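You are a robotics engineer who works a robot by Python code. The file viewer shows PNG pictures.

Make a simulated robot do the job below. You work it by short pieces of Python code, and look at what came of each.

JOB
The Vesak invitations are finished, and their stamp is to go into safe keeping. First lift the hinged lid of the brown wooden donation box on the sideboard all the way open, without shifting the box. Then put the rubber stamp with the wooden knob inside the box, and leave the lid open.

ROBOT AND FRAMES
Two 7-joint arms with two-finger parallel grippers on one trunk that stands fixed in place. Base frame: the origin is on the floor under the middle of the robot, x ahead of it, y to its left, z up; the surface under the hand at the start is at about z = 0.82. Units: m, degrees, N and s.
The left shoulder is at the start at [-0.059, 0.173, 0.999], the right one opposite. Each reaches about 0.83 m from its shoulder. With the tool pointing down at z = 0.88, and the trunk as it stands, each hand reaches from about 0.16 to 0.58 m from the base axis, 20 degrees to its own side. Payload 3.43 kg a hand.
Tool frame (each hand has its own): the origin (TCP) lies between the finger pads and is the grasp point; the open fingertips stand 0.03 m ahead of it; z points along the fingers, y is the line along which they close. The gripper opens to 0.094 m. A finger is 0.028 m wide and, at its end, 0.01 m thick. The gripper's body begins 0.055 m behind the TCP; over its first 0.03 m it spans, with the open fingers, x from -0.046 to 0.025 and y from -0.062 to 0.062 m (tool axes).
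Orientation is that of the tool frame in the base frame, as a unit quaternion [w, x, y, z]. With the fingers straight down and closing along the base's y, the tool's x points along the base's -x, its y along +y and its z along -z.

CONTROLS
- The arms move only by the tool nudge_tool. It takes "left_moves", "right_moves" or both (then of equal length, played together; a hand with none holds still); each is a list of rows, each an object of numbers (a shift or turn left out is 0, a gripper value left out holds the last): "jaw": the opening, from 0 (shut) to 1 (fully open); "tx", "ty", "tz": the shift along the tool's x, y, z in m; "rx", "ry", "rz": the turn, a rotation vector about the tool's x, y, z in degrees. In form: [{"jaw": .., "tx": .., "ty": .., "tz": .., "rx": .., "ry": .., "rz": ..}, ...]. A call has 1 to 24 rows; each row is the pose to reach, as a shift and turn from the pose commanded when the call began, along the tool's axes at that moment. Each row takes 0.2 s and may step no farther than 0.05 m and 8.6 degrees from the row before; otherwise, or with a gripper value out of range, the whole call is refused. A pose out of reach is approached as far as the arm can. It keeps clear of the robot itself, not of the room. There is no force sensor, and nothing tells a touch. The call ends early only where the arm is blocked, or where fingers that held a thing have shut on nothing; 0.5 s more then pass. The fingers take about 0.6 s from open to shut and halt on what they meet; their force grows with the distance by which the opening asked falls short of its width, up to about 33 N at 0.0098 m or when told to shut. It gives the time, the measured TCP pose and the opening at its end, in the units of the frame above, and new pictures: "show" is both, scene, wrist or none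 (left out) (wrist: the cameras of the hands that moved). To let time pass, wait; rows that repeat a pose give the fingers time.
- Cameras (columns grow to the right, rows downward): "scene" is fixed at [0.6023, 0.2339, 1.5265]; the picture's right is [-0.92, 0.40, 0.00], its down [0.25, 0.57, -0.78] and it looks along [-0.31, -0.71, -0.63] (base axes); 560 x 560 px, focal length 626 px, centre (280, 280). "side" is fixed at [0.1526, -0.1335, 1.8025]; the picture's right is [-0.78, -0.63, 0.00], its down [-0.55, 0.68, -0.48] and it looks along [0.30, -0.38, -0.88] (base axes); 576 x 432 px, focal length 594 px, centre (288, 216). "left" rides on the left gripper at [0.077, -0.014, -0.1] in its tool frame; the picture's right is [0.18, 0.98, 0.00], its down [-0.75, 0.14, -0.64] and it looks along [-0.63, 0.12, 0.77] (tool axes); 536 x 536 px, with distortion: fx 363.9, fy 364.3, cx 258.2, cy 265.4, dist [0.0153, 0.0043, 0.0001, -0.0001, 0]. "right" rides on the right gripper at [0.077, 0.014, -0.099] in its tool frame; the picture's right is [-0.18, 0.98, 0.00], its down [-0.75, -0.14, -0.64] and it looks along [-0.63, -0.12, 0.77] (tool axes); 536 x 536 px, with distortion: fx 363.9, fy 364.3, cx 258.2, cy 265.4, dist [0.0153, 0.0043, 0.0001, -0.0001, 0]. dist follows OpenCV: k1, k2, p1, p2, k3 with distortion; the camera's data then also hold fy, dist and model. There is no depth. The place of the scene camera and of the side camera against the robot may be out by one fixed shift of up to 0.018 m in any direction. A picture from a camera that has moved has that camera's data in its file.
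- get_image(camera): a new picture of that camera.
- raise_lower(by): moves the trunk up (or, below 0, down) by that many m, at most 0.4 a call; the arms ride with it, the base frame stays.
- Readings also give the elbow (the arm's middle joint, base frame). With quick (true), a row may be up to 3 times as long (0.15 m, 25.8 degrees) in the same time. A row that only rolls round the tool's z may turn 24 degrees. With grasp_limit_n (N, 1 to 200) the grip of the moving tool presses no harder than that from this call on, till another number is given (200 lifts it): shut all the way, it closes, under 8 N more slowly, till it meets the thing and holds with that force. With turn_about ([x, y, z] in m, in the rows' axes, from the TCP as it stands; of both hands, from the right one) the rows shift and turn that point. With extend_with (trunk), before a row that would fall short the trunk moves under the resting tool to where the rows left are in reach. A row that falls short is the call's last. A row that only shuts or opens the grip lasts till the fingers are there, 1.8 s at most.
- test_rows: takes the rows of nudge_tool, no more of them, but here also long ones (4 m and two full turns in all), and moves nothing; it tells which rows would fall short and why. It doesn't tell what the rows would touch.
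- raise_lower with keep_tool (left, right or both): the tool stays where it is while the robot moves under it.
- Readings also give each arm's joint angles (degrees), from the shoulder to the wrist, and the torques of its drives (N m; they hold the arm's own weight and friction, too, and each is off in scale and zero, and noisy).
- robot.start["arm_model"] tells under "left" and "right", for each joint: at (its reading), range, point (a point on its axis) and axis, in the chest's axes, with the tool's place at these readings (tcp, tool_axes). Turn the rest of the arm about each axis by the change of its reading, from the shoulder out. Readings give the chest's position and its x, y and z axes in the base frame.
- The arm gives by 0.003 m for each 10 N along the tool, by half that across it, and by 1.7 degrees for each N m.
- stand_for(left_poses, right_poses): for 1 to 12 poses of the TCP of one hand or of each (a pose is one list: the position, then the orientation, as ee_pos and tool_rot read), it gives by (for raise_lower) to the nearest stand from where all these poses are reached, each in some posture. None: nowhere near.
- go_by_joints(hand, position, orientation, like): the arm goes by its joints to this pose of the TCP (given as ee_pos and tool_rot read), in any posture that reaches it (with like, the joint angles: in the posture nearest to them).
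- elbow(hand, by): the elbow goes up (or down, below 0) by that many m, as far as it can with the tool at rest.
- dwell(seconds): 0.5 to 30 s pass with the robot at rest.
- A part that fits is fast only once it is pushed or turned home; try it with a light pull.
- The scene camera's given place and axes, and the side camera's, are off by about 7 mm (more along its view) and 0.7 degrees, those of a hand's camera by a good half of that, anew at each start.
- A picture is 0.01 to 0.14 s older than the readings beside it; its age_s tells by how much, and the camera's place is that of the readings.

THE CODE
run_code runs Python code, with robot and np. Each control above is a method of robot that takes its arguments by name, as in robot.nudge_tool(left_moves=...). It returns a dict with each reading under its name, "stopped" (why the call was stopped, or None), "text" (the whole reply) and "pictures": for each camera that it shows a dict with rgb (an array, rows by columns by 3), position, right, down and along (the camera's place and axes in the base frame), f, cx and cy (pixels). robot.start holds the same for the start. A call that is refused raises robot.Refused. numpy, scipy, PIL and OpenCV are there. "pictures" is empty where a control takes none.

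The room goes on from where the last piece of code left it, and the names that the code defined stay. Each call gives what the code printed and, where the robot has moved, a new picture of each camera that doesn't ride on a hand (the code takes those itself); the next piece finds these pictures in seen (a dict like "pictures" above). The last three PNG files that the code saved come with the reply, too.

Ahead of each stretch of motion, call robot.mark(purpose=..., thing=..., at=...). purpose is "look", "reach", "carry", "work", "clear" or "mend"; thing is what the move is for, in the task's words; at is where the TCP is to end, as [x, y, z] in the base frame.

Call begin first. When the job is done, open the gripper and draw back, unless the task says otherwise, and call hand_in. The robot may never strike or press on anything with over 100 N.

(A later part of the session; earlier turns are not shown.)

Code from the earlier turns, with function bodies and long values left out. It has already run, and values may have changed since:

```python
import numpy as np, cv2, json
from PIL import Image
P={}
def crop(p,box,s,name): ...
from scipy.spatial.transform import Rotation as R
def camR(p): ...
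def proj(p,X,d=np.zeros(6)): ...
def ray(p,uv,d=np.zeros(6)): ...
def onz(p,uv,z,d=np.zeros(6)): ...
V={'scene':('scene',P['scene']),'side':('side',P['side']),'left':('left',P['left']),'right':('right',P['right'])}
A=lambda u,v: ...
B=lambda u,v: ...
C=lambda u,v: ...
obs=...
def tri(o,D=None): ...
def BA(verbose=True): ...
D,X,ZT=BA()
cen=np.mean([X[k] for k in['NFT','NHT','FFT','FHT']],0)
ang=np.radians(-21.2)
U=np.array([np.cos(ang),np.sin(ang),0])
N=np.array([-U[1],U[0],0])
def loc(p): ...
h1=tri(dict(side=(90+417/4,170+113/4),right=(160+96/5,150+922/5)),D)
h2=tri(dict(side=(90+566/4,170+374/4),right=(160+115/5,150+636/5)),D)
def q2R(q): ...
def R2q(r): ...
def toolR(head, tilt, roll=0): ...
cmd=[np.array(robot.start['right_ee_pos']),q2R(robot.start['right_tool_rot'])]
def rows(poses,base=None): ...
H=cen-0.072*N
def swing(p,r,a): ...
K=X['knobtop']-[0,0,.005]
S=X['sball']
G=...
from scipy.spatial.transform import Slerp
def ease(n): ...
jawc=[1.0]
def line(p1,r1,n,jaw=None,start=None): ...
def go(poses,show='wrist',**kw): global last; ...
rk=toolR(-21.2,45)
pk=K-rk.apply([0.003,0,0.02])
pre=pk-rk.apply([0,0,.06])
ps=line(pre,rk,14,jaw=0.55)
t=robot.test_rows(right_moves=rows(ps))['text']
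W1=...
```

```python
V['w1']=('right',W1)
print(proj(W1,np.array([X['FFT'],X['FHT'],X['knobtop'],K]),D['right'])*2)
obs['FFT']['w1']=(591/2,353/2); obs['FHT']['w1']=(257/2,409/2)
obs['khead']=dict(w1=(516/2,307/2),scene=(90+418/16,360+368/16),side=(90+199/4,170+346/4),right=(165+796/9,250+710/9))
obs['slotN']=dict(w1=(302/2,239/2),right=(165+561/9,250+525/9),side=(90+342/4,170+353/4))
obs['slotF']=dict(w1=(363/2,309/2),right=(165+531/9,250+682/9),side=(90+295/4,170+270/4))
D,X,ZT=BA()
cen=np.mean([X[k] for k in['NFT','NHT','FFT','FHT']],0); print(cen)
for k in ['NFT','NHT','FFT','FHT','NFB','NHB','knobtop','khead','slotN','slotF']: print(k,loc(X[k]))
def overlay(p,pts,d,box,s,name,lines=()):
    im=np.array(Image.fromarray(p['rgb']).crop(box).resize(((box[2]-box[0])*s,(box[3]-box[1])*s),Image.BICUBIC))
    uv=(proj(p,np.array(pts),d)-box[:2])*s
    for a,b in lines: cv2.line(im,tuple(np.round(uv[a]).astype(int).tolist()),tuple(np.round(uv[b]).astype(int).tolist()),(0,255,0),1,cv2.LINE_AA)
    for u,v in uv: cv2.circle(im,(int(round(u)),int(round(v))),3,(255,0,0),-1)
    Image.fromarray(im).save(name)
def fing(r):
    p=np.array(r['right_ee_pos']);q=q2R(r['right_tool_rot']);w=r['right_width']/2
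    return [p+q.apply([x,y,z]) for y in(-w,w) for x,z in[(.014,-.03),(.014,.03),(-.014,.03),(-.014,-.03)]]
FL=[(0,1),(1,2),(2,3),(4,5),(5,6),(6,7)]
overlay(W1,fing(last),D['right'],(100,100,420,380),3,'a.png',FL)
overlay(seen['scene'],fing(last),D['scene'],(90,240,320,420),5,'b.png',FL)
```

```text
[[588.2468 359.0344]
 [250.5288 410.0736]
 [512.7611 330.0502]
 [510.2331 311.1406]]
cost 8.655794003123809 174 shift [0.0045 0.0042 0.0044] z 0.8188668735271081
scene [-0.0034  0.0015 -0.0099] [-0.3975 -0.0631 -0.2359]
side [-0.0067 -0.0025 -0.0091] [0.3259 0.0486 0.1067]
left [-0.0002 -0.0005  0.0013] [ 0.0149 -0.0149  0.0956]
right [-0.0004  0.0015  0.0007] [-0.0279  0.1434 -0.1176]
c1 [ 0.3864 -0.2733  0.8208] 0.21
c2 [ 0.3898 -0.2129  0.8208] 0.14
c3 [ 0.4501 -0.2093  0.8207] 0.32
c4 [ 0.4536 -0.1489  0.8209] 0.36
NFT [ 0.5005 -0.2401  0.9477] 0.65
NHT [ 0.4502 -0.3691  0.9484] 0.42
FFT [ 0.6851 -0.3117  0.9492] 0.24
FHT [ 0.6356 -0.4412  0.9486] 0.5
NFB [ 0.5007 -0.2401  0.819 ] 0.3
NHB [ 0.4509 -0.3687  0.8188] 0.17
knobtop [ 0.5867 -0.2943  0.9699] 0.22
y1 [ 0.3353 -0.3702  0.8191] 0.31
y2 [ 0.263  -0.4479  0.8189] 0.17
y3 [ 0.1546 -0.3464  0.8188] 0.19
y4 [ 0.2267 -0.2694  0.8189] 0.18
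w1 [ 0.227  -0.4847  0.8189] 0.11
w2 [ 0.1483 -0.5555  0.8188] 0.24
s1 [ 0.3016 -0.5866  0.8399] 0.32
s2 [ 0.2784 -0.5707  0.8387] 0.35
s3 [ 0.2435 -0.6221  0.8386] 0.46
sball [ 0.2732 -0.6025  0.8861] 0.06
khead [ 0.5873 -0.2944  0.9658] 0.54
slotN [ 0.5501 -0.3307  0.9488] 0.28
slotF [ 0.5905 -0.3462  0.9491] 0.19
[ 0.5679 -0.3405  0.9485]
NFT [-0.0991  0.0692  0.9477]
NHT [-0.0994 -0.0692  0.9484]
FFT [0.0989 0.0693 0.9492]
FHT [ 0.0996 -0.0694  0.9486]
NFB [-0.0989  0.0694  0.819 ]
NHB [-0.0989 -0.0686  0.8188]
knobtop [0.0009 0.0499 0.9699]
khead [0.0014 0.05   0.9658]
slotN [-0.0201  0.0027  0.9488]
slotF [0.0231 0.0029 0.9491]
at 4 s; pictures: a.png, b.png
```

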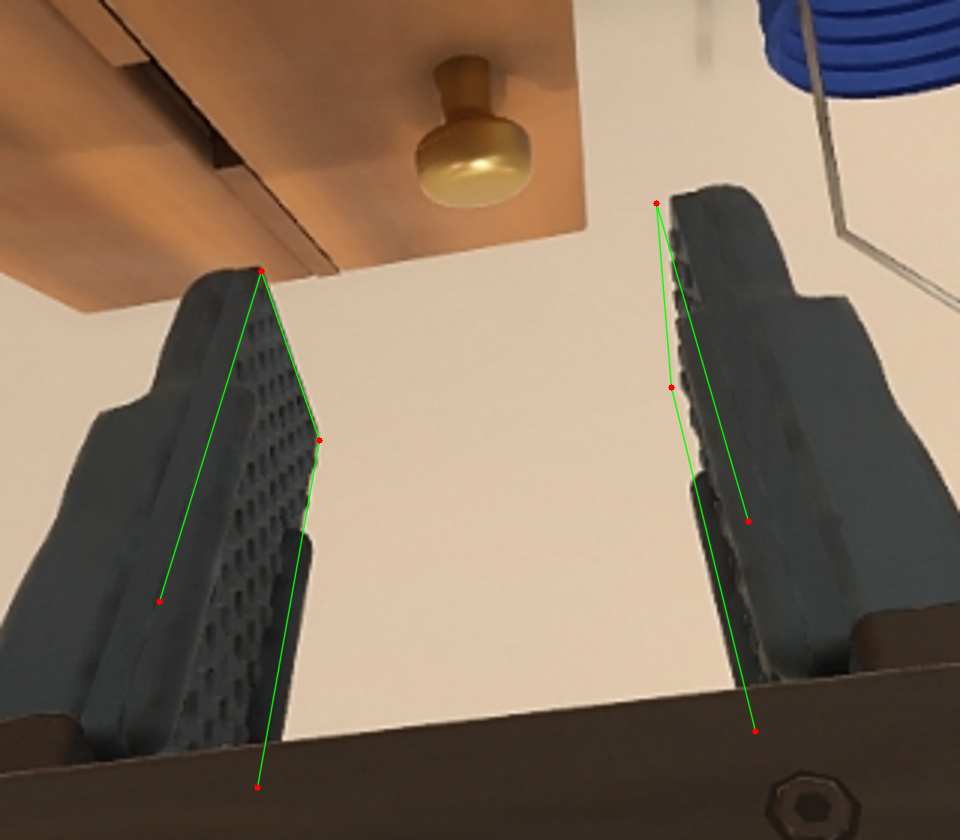

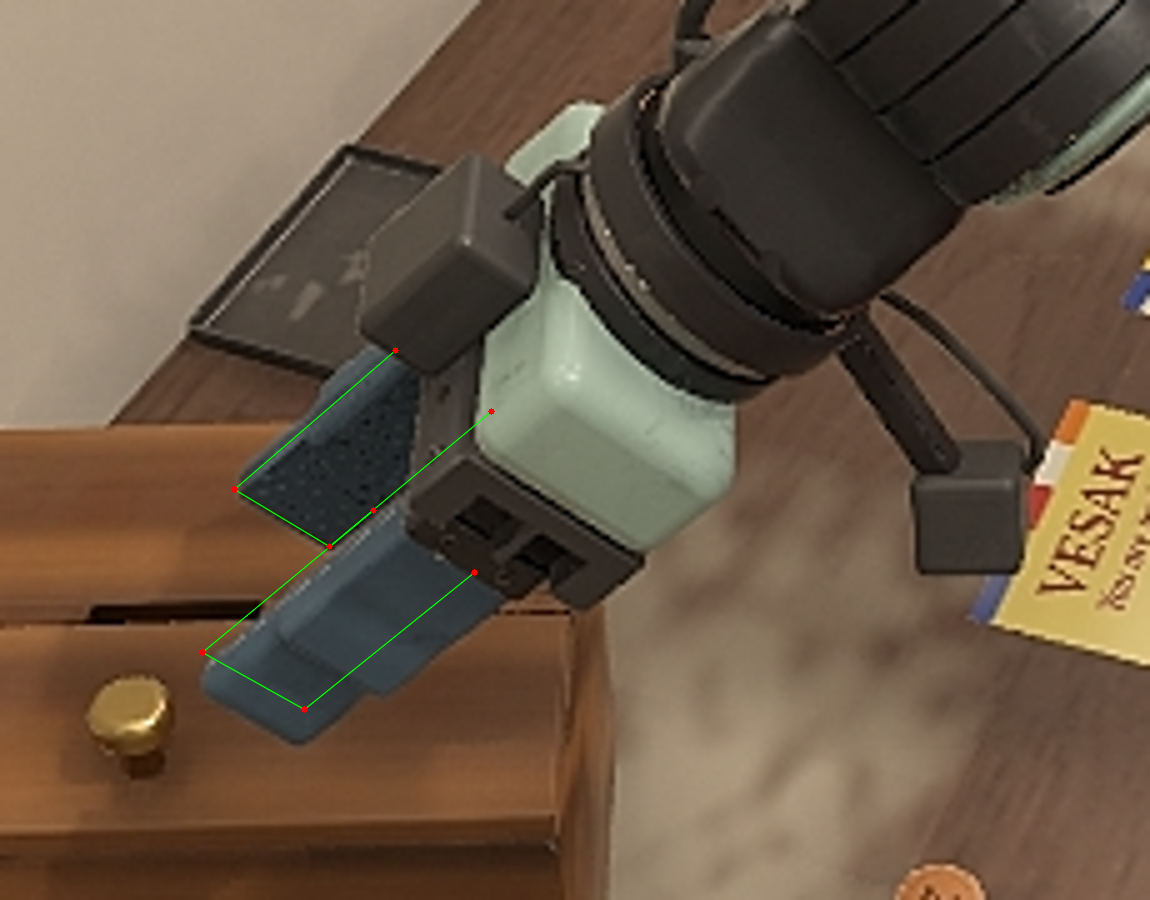

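```python
h1=tri(dict(side=(170+213/9,180+166/9),right=(165+122/9,250+762/9)),D); h2=tri(dict(side=(170+546/9,180+752/9),right=(165+163/9,250+245/9)),D)
print(loc(h1),loc(h2))
K=cen+0.001*U+0.050*N; K[2]=0.9657
pk=K-rk.apply([0.004,0,0.0195]); print(pk)
robot.mark(purpose='reach',thing='lid of the donation box',at=list(map(float,pk)))
go(line(pk,rk,6,jaw=0.42))
W2=last['pictures']['right']
overlay(W2,fing(last)+[K],D['right'],(0,0,536,400),2,'a.png',FL)
```

```text
[ 0.0704 -0.0729  0.9415] [-0.0695 -0.0719  0.9415]
[ 0.5767 -0.2903  0.9823]
stopped None
time: 5.2
right_ee_pos: [0.5766, -0.2879, 0.9814]
right_tool_rot: [0.375, 0.169, 0.909, -0.069]
right_width: 0.0397
right_joint angles: [19.9, 31.0, 32.0, 80.1, -81.6, 41.9, 64.7]
right_joint torques: [-5.47, -16.65, 4.02, -5.13, -0.61, -0.52, 0.07]
right_elbow: [0.1597, -0.3087, 1.1966]
right joints allow a turn about the tool's z of: [110.0, -230.0]
trunk travel left (down, up): [-0.276, 0.059]
chest position: [-0.0882, -0.0008, 1.0041]
chest axes: [[0.9893, 0.0, -0.1461], [0.0, 1.0, 0.0], [0.1461, 0.0, 0.9893]]
err [-0.0001  0.0024 -0.0009] [-0.1708  0.1777 -0.0652]
at 5 s; pictures: scene, side, a.png
```

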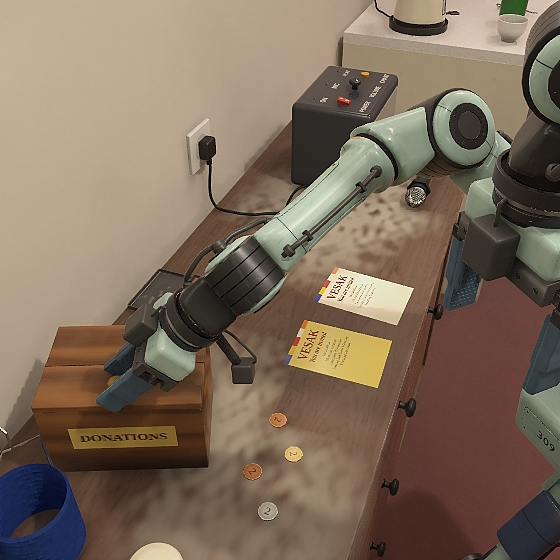

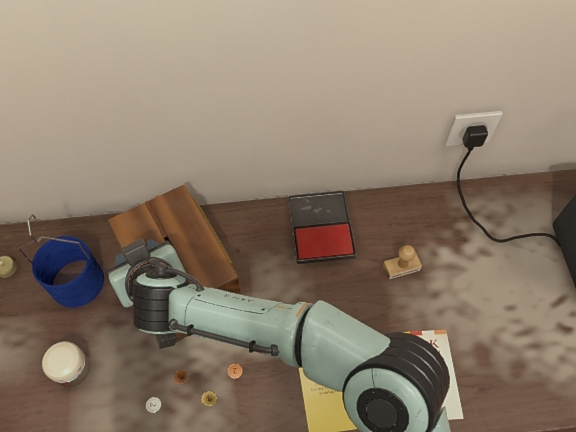

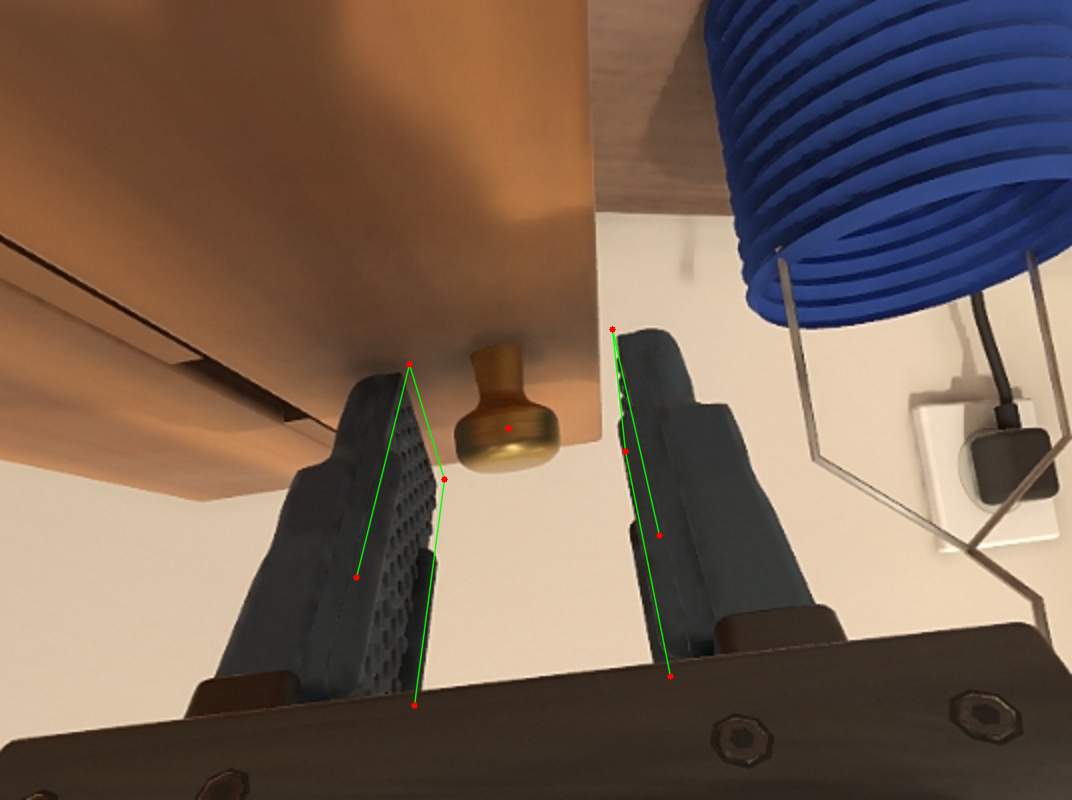

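```python
H=cen-0.0722*N; H[2]=0.941
robot.mark(purpose='reach',thing='knob of the lid',at=list(map(float,pk)))
pg=pk-0.001*N
go([(pg,rk,0.33),(pg,rk,0.0)],grasp_limit_n=14)
W3=last['pictures']['right']; G0=last
overlay(W3,[K],D['right'],(0,0,536,400),2,'a.png')
print(robot.test_rows(right_moves=rows([swing(pk,rk,a) for a in range(6,121,6)]))['text'])
```

```text
stopped None
time: 6.7
right_ee_pos: [0.5761, -0.2898, 0.9812]
right_tool_rot: [0.375, 0.17, 0.909, -0.07]
right_width: 0.0195
right_joint angles: [20.0, 30.9, 31.9, 80.1, -81.5, 41.8, 64.6]
right_joint torques: [-6.38, -15.98, 5.22, -5.11, -0.38, -0.76, 0.02]
right_elbow: [0.1602, -0.31, 1.1951]
right joints allow a turn about the tool's z of: [110.0, -230.0]
trunk travel left (down, up): [-0.276, 0.059]
chest position: [-0.0884, -0.001, 1.0041]
chest axes: [[0.9893, 0.0, -0.146], [0.0, 1.0, 0.0002], [0.146, -0.0002, 0.9893]]
err [-0.0002  0.0014 -0.0011] [-0.0236  0.1662 -0.0042]
every row is in reach
at 7 s; pictures: scene, side, a.png
```

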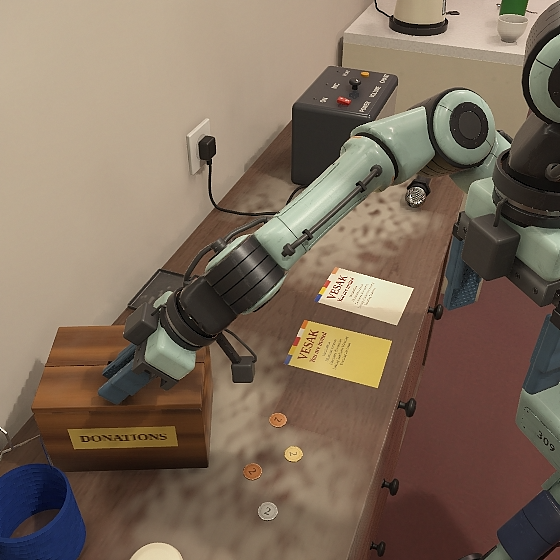

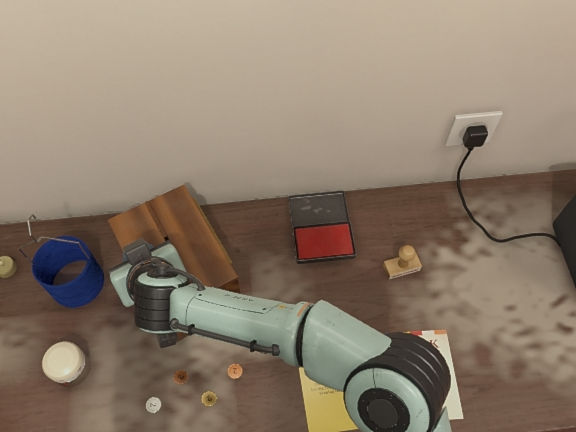

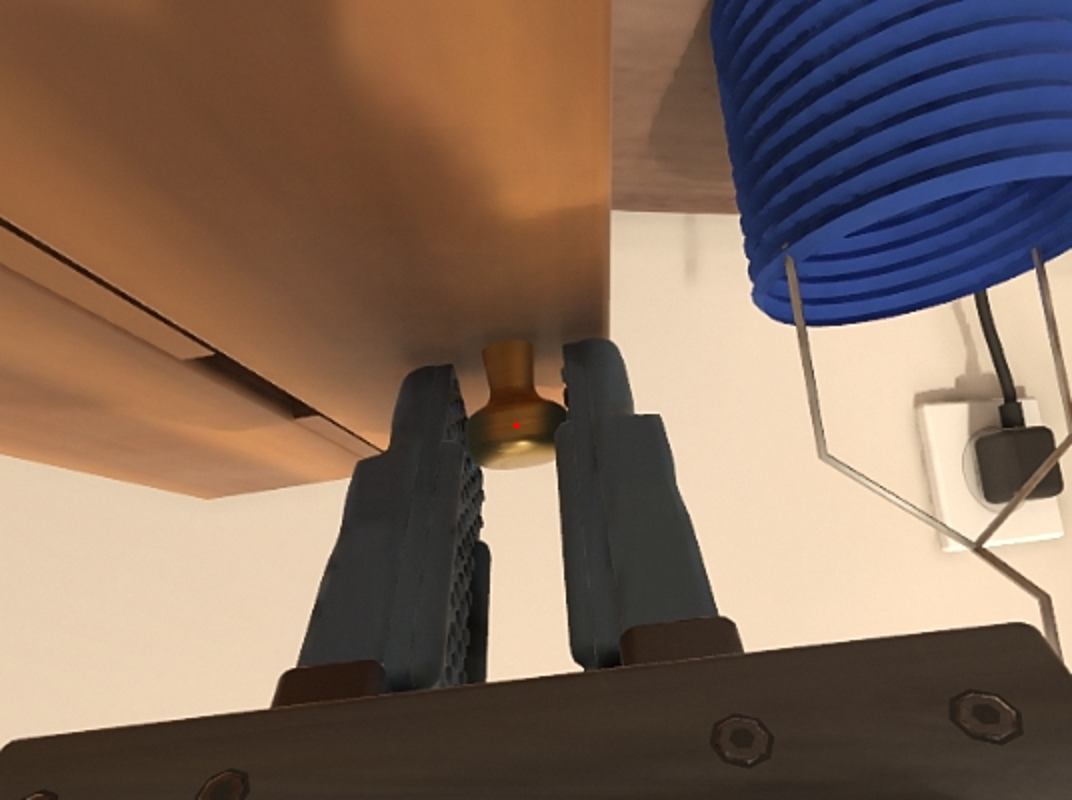

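```python
pm=np.array(G0['right_ee_pos'])
robot.mark(purpose='work',thing='lid of the donation box',at=list(map(float,swing(pm,rk,96)[0])))
go([swing(pm,rk,50*s) for s in ease(12)])
W4=last['pictures']['right']; crop(W4,(0,0,536,400),2,'a.png')
def boxpts(a):
    pts=[]
    for z in (ZT,0.9402):
        for u,n in[(-1,1),(-1,-1),(1,-1),(1,1)]:
            p=cen+u*.0991*U+n*.0692*N; p[2]=z; pts.append(p)
    for u,n in[(-1,1),(-1,-1),(1,-1),(1,1)]:
        p=cen+u*.0991*U+n*.0692*N; p[2]=0.9485; pts.append(swing(p,rk,a)[0])
    return pts
BL=[(0,1),(3,0),(4,5),(5,6),(6,7),(7,4),(0,4),(1,5),(3,7),(8,9),(9,10),(10,11),(11,8)]
def views(a):
    global sc,sd
    sc=robot.get_image(camera='scene')['pictures']['scene']; sd=robot.get_image(camera='side')['pictures']['side']
    overlay(sc,boxpts(a),D['scene'],(0,200,280,490),4,'b.png',BL); overlay(sd,boxpts(a),D['side'],(90,120,310,360),4,'c.png',BL)
views(50)
```

```text
stopped None
time: 9.7
right_ee_pos: [0.548, -0.3575, 1.0601]
right_tool_rot: [0.412, 0.312, 0.793, 0.321]
right_width: 0.0195
right_joint angles: [67.3, 35.6, 77.0, 81.6, -33.3, 22.4, 34.4]
right_joint torques: [-3.04, -15.5, 6.78, -5.01, 0.22, -1.49, 0.1]
right_elbow: [0.0727, -0.417, 1.1685]
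right joints allow a turn about the tool's z of: [200.0, -230.0]
trunk travel left (down, up): [-0.276, 0.059]
chest position: [-0.0885, -0.0007, 1.0041]
chest axes: [[0.9893, 0.0, -0.1459], [0.0, 1.0, -0.0001], [0.1459, 0.0001, 0.9893]]
err [-0.0011  0.0018 -0.0006] [-0.1233  0.1264 -0.0055]
at 10 s; pictures: scene, side, a.png, b.png, c.png
```

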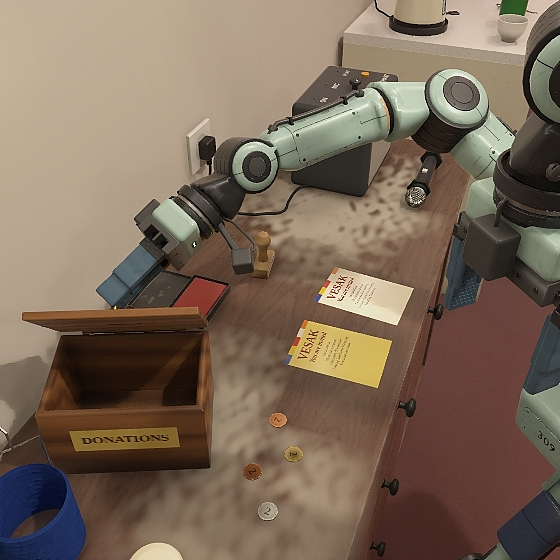

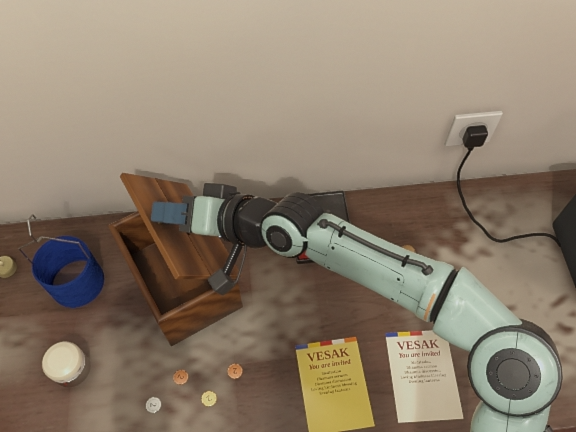

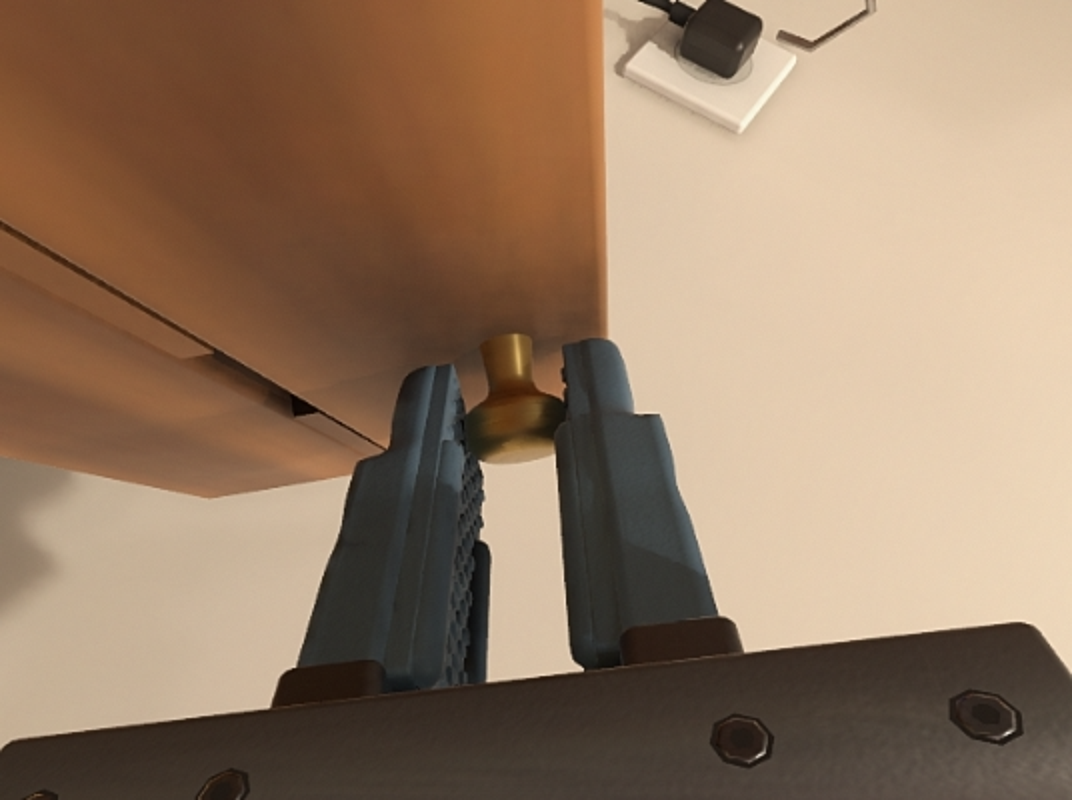

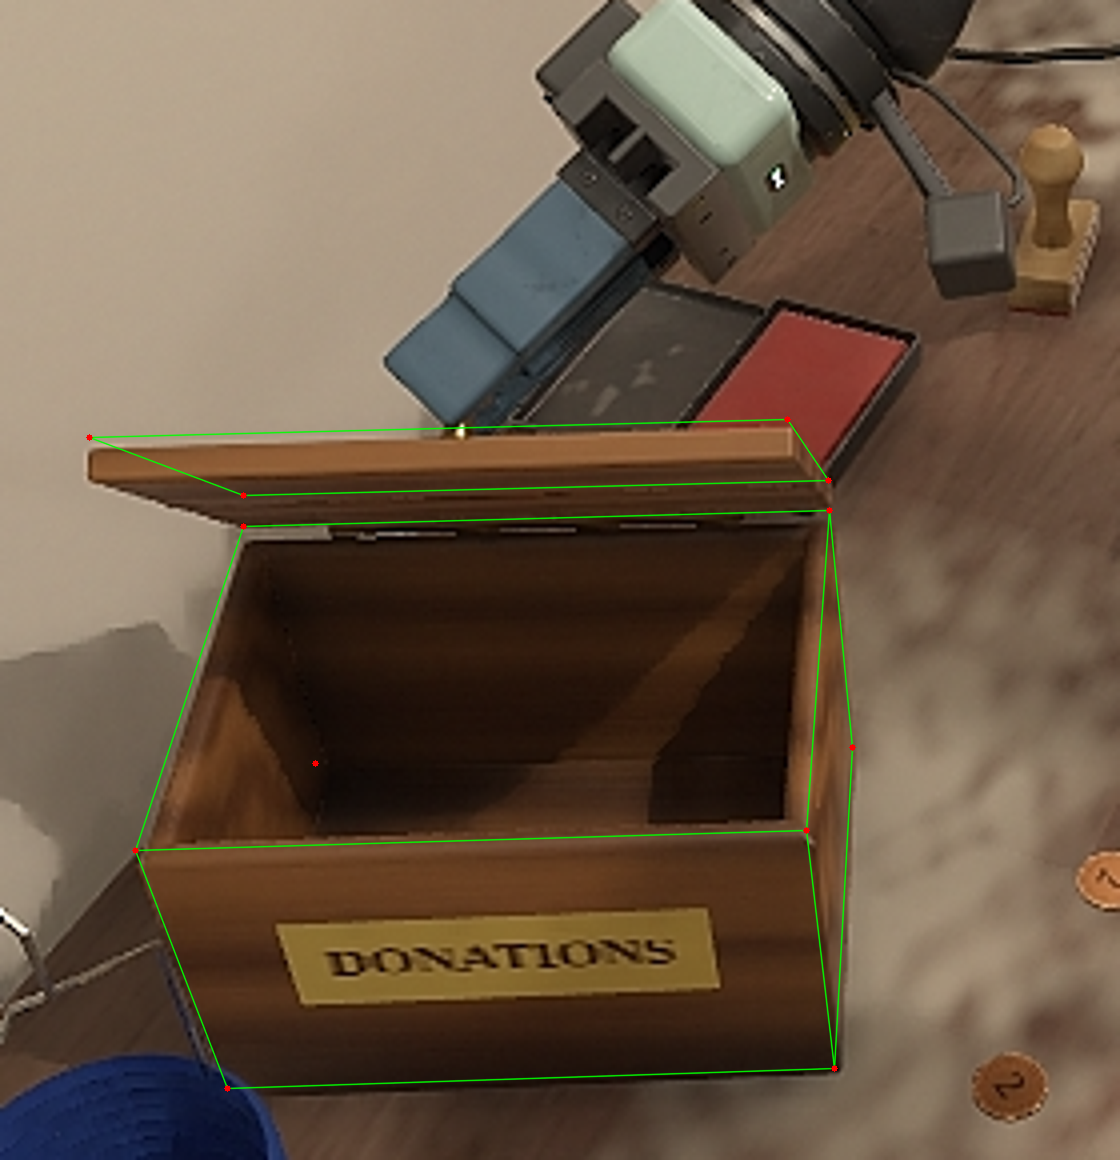

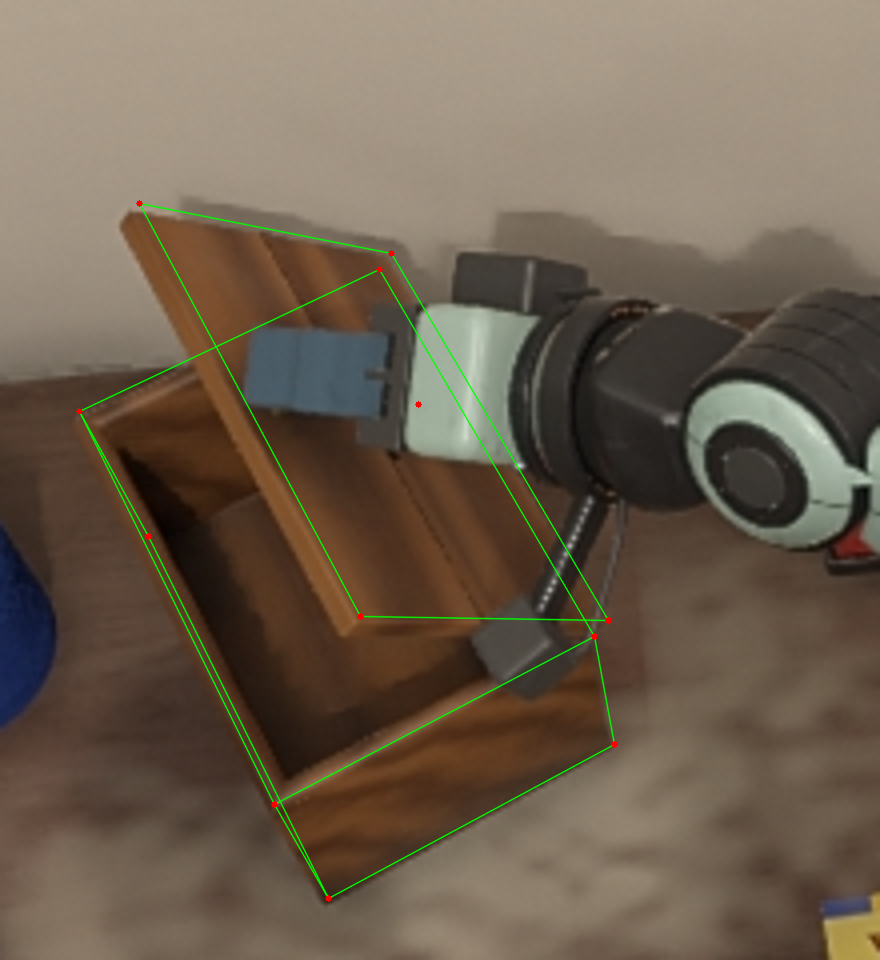

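```python
bias=np.array([0.0010,-0.0016,0.0002])
def sw(a,f=1): 
    p,r=swing(pm,rk,a); return (p+bias*f,r)
go([sw(50+46*s,s) for s in ease(13)])
W5=last['pictures']['right']; crop(W5,(0,0,536,400),2,'a.png')
views(96)
```

```text
stopped None
time: 12.8
right_ee_pos: [0.5143, -0.4526, 1.0572]
right_tool_rot: [0.378, 0.393, 0.555, 0.628]
right_width: 0.0195
right_joint angles: [78.2, 71.7, 106.2, 76.5, -17.7, 27.6, 19.7]
right_joint torques: [-2.31, -17.62, 9.08, 0.32, 0.9, -0.5, 0.04]
right_elbow: [0.0358, -0.4813, 0.9901]
right joints allow a turn about the tool's z of: [200.0, -220.0]
trunk travel left (down, up): [-0.276, 0.059]
chest position: [-0.0881, -0.0008, 1.0041]
chest axes: [[0.9892, 0.0, -0.1463], [0.0, 1.0, 0.0], [0.1463, 0.0, 0.9892]]
err [ 0.0006  0.0022 -0.0016] [-0.0508  0.0143  0.0088]
at 13 s; pictures: scene, side, a.png, b.png, c.png
```

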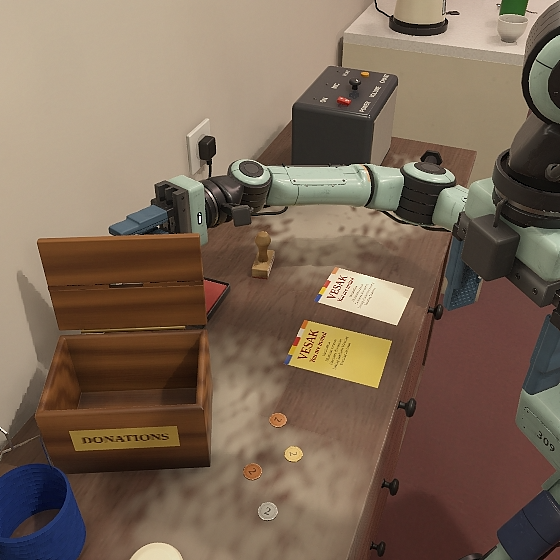

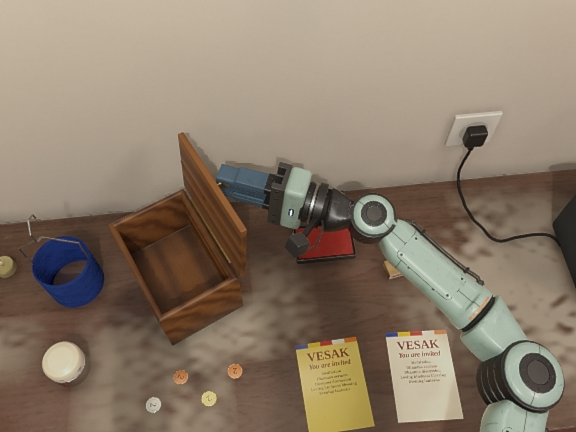

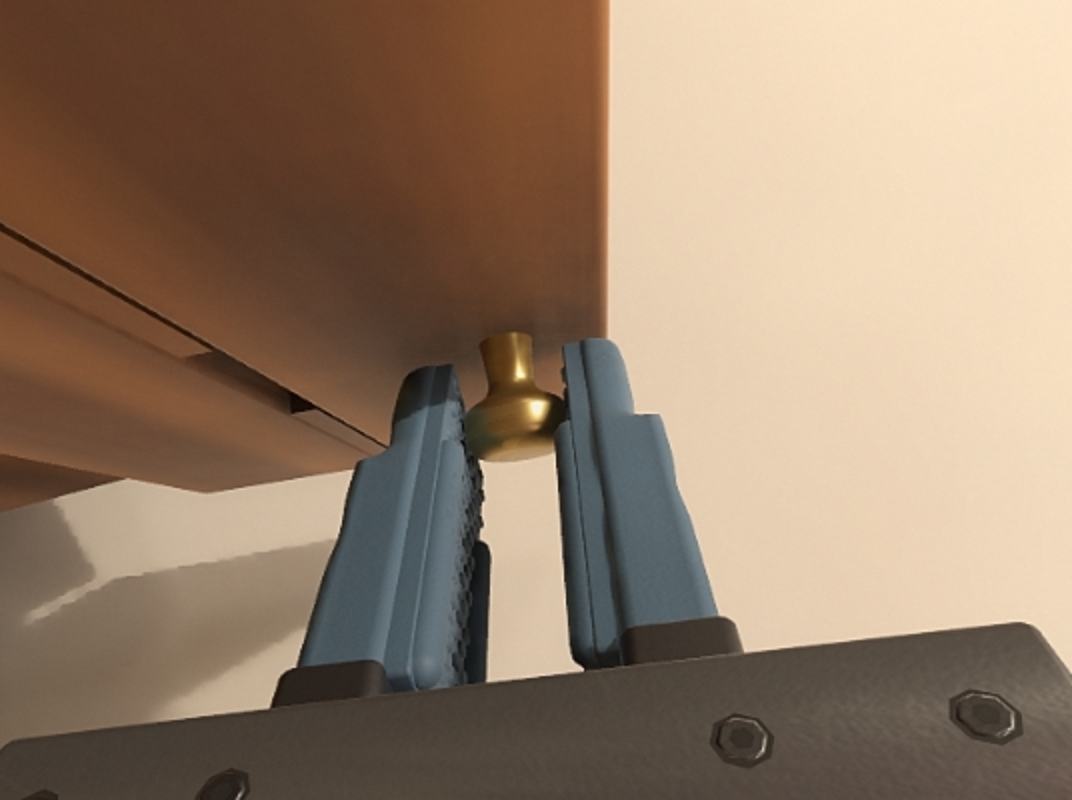

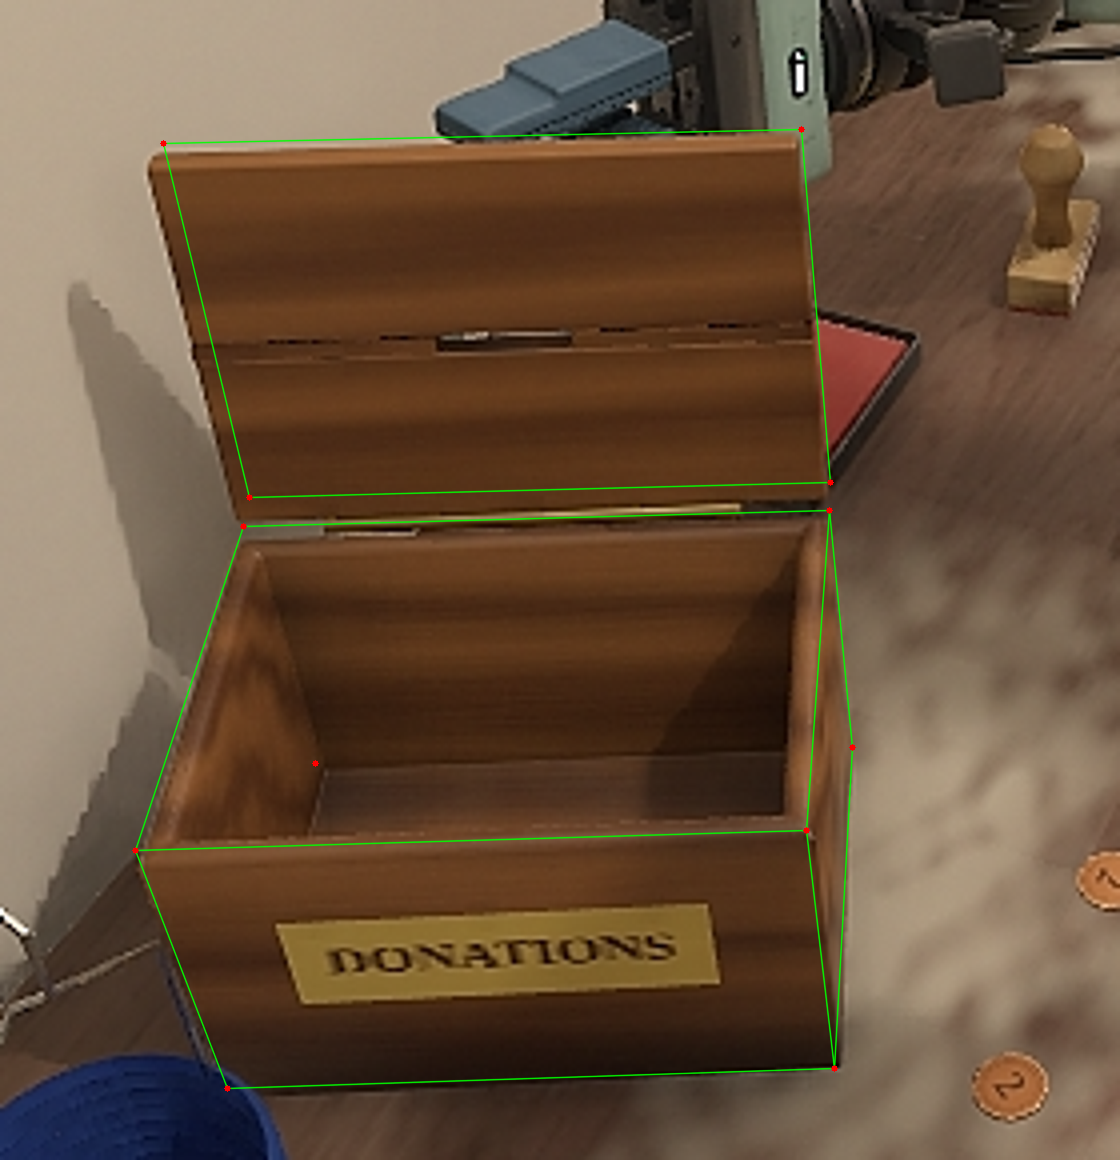

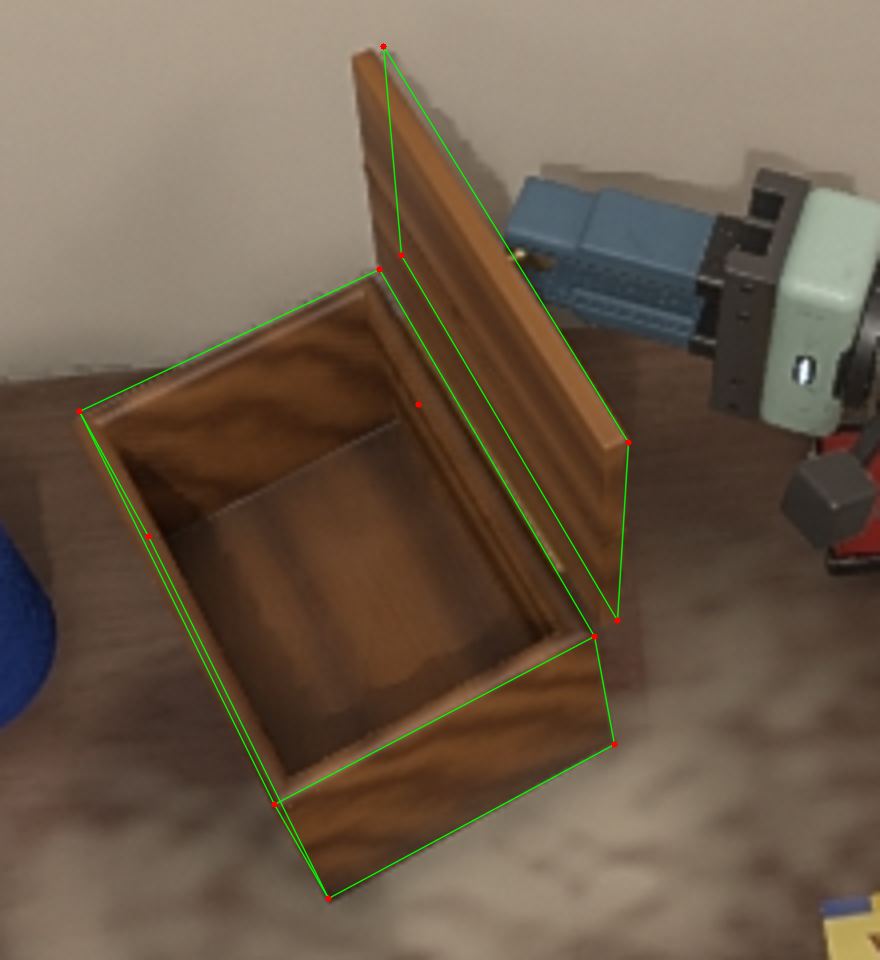

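```python
def track(a,b,box):
    g=lambda p:cv2.cvtColor(p['rgb'],cv2.COLOR_RGB2GRAY).astype(np.float32)
    t=g(a)[box[1]:box[3],box[0]:box[2]]; M=np.array([[1,0,box[0]],[0,1,box[1]]],np.float32)
    cc,M=cv2.findTransformECC(t,g(b),M,cv2.MOTION_TRANSLATION,(3,200,1e-6),None,5); return M[:,2]-box[:2],round(cc,3)
LB=(60,420,185,455)
print(track(P['scene'],sc,LB)); sc96=sc
robot.mark(purpose='work',thing='lid of the donation box',at=list(map(float,sw(102)[0])))
go([sw(96+6*s) for s in ease(4)],grasp_limit_n=2)
W6=last['pictures']['right']; crop(W6,(0,0,536,400),2,'a.png')
views(102); print(track(sc96,sc,LB), track(W5,W6,(236,160,272,205)))
```

```text
(array([1.5941, 1.0807]), 0.98)
stopped None
time: 13.9
right_ee_pos: [0.5093, -0.4652, 1.0519]
right_tool_rot: [0.369, 0.398, 0.517, 0.662]
right_width: 0.0199
right_joint angles: [77.8, 76.3, 108.8, 75.6, -15.9, 28.6, 18.3]
right_joint torques: [-1.98, -17.94, 9.09, 0.95, 0.95, -0.39, 0.03]
right_elbow: [0.0377, -0.4819, 0.9663]
right joints allow a turn about the tool's z of: [200.0, -220.0]
trunk travel left (down, up): [-0.276, 0.059]
chest position: [-0.0881, -0.0009, 1.0041]
chest axes: [[0.9892, 0.0, -0.1463], [0.0, 1.0, 0.0001], [0.1463, -0.0001, 0.9892]]
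err [-0.0001  0.0008 -0.0007] [-0.0806  0.1196 -0.0771]
(array([ 0.0019, -0.0192]), 1.0) (array([-0.1015, -0.434 ]), 0.95)
at 14 s; pictures: scene, side, a.png, b.png, c.png
```

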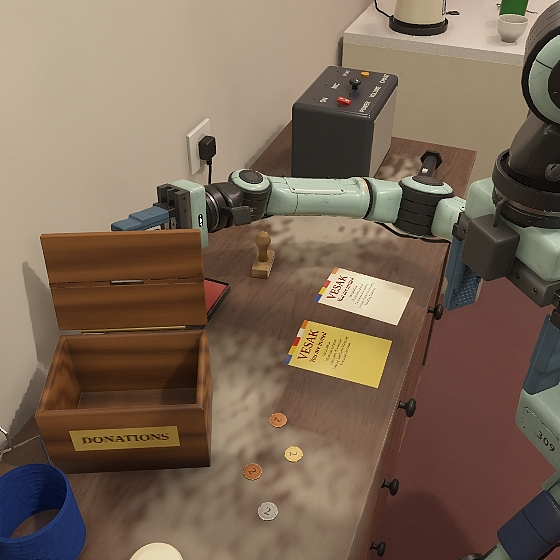

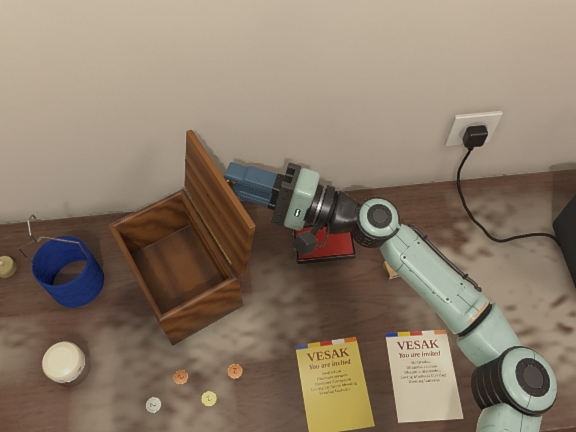

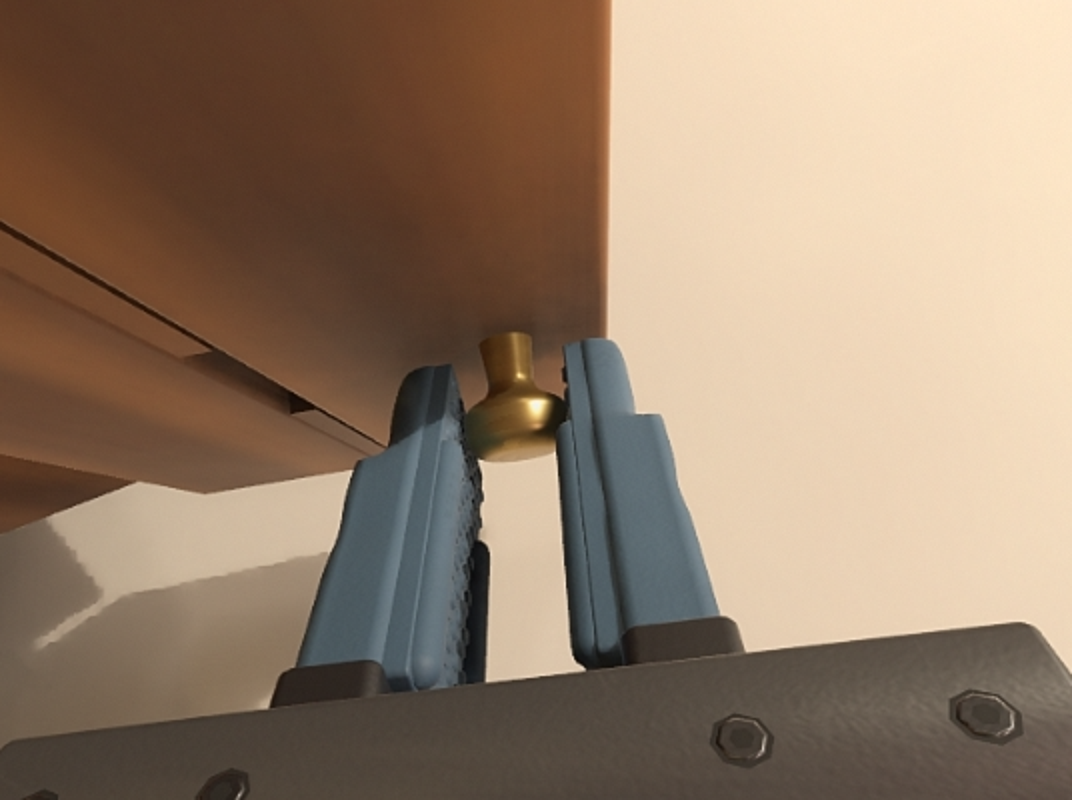

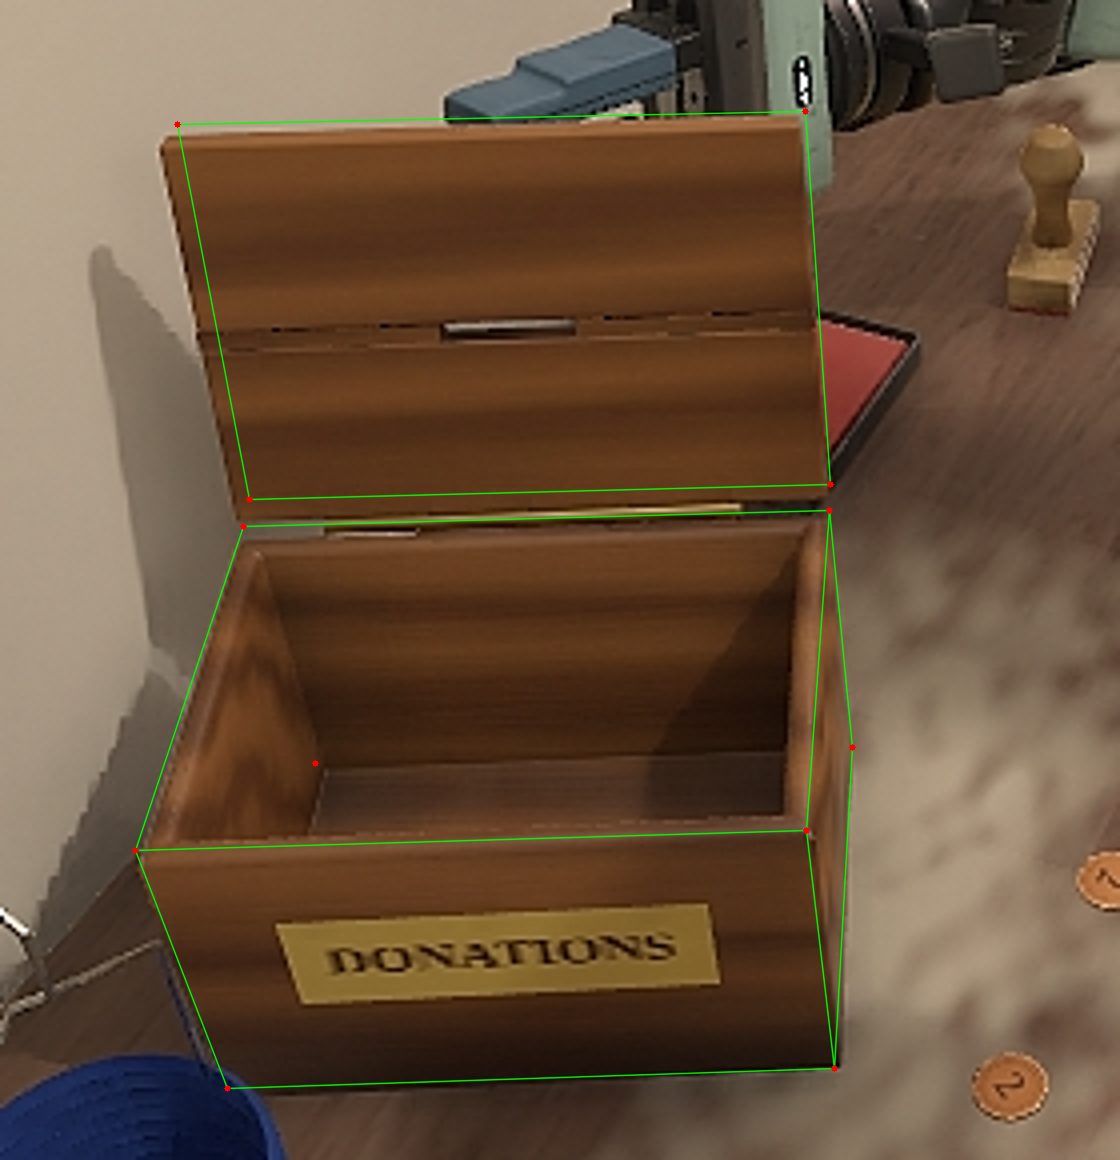

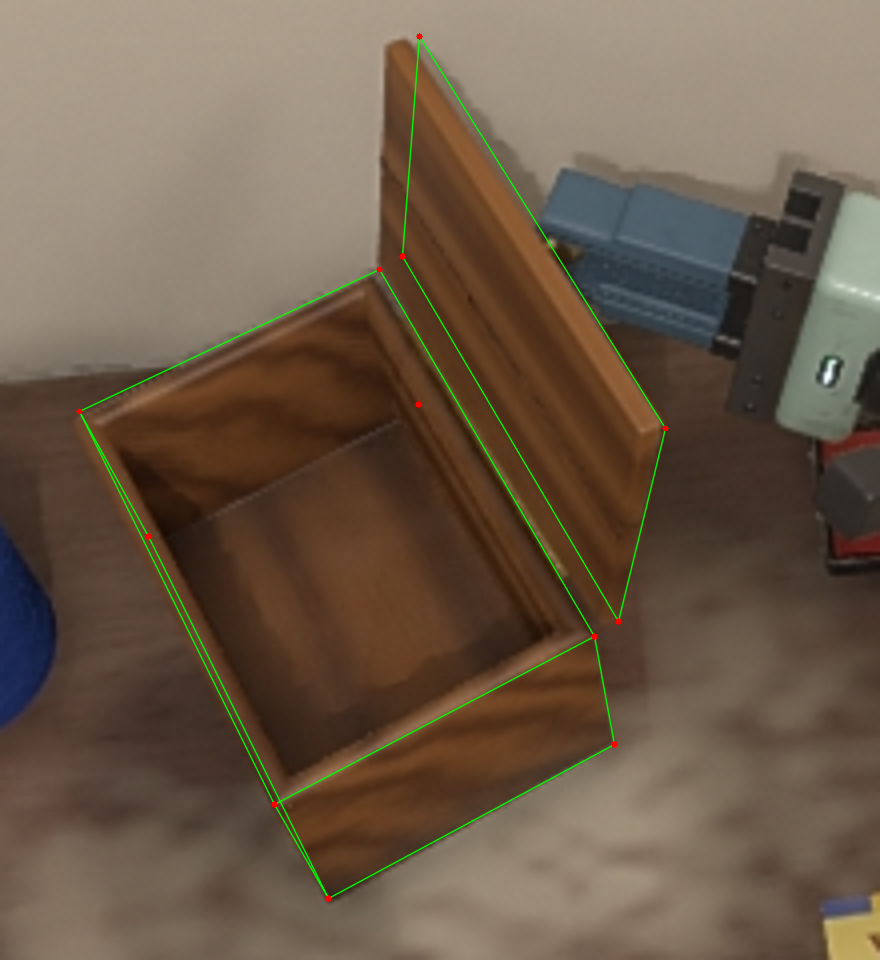

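```python
kt=rk.inv().apply(K-pm)
def sw2(a,b):
    k=swing(K,rk,a)[0]+bias; r=swing(K,rk,b)[1]; return (k-r.apply(kt),r)
robot.mark(purpose='work',thing='lid of the donation box',at=list(map(float,sw2(107.5,103)[0])))
go([sw2(102+5.5*s,102+1*s) for s in ease(4)])
W7=last['pictures']['right']; crop(W7,(0,0,536,400),2,'a.png')
views(107.5); print(track(sc96,sc,LB), track(W6,W7,(236,160,272,205)))
```

```text
stopped None
time: 15.0
right_ee_pos: [0.5067, -0.4749, 1.0468]
right_tool_rot: [0.367, 0.398, 0.512, 0.667]
right_width: 0.0199
right_joint angles: [77.8, 77.4, 109.5, 74.1, -15.4, 30.6, 17.4]
right_joint torques: [-0.71, -17.35, 8.25, 0.24, 0.76, -0.6, 0.03]
right_elbow: [0.0375, -0.4852, 0.9594]
right joints allow a turn about the tool's z of: [200.0, -220.0]
trunk travel left (down, up): [-0.276, 0.059]
chest position: [-0.0882, -0.0006, 1.0041]
chest axes: [[0.9892, 0.0, -0.1463], [0.0, 1.0, -0.0002], [0.1463, 0.0002, 0.9892]]
err [ 0.0012  0.001  -0.0003] [ 0.0445  0.2564 -0.1909]
(array([-0.2522, -1.5252]), 0.993) (array([0.7531, 0.973 ]), 0.953)
at 15 s; pictures: scene, side, a.png, b.png, c.png
```

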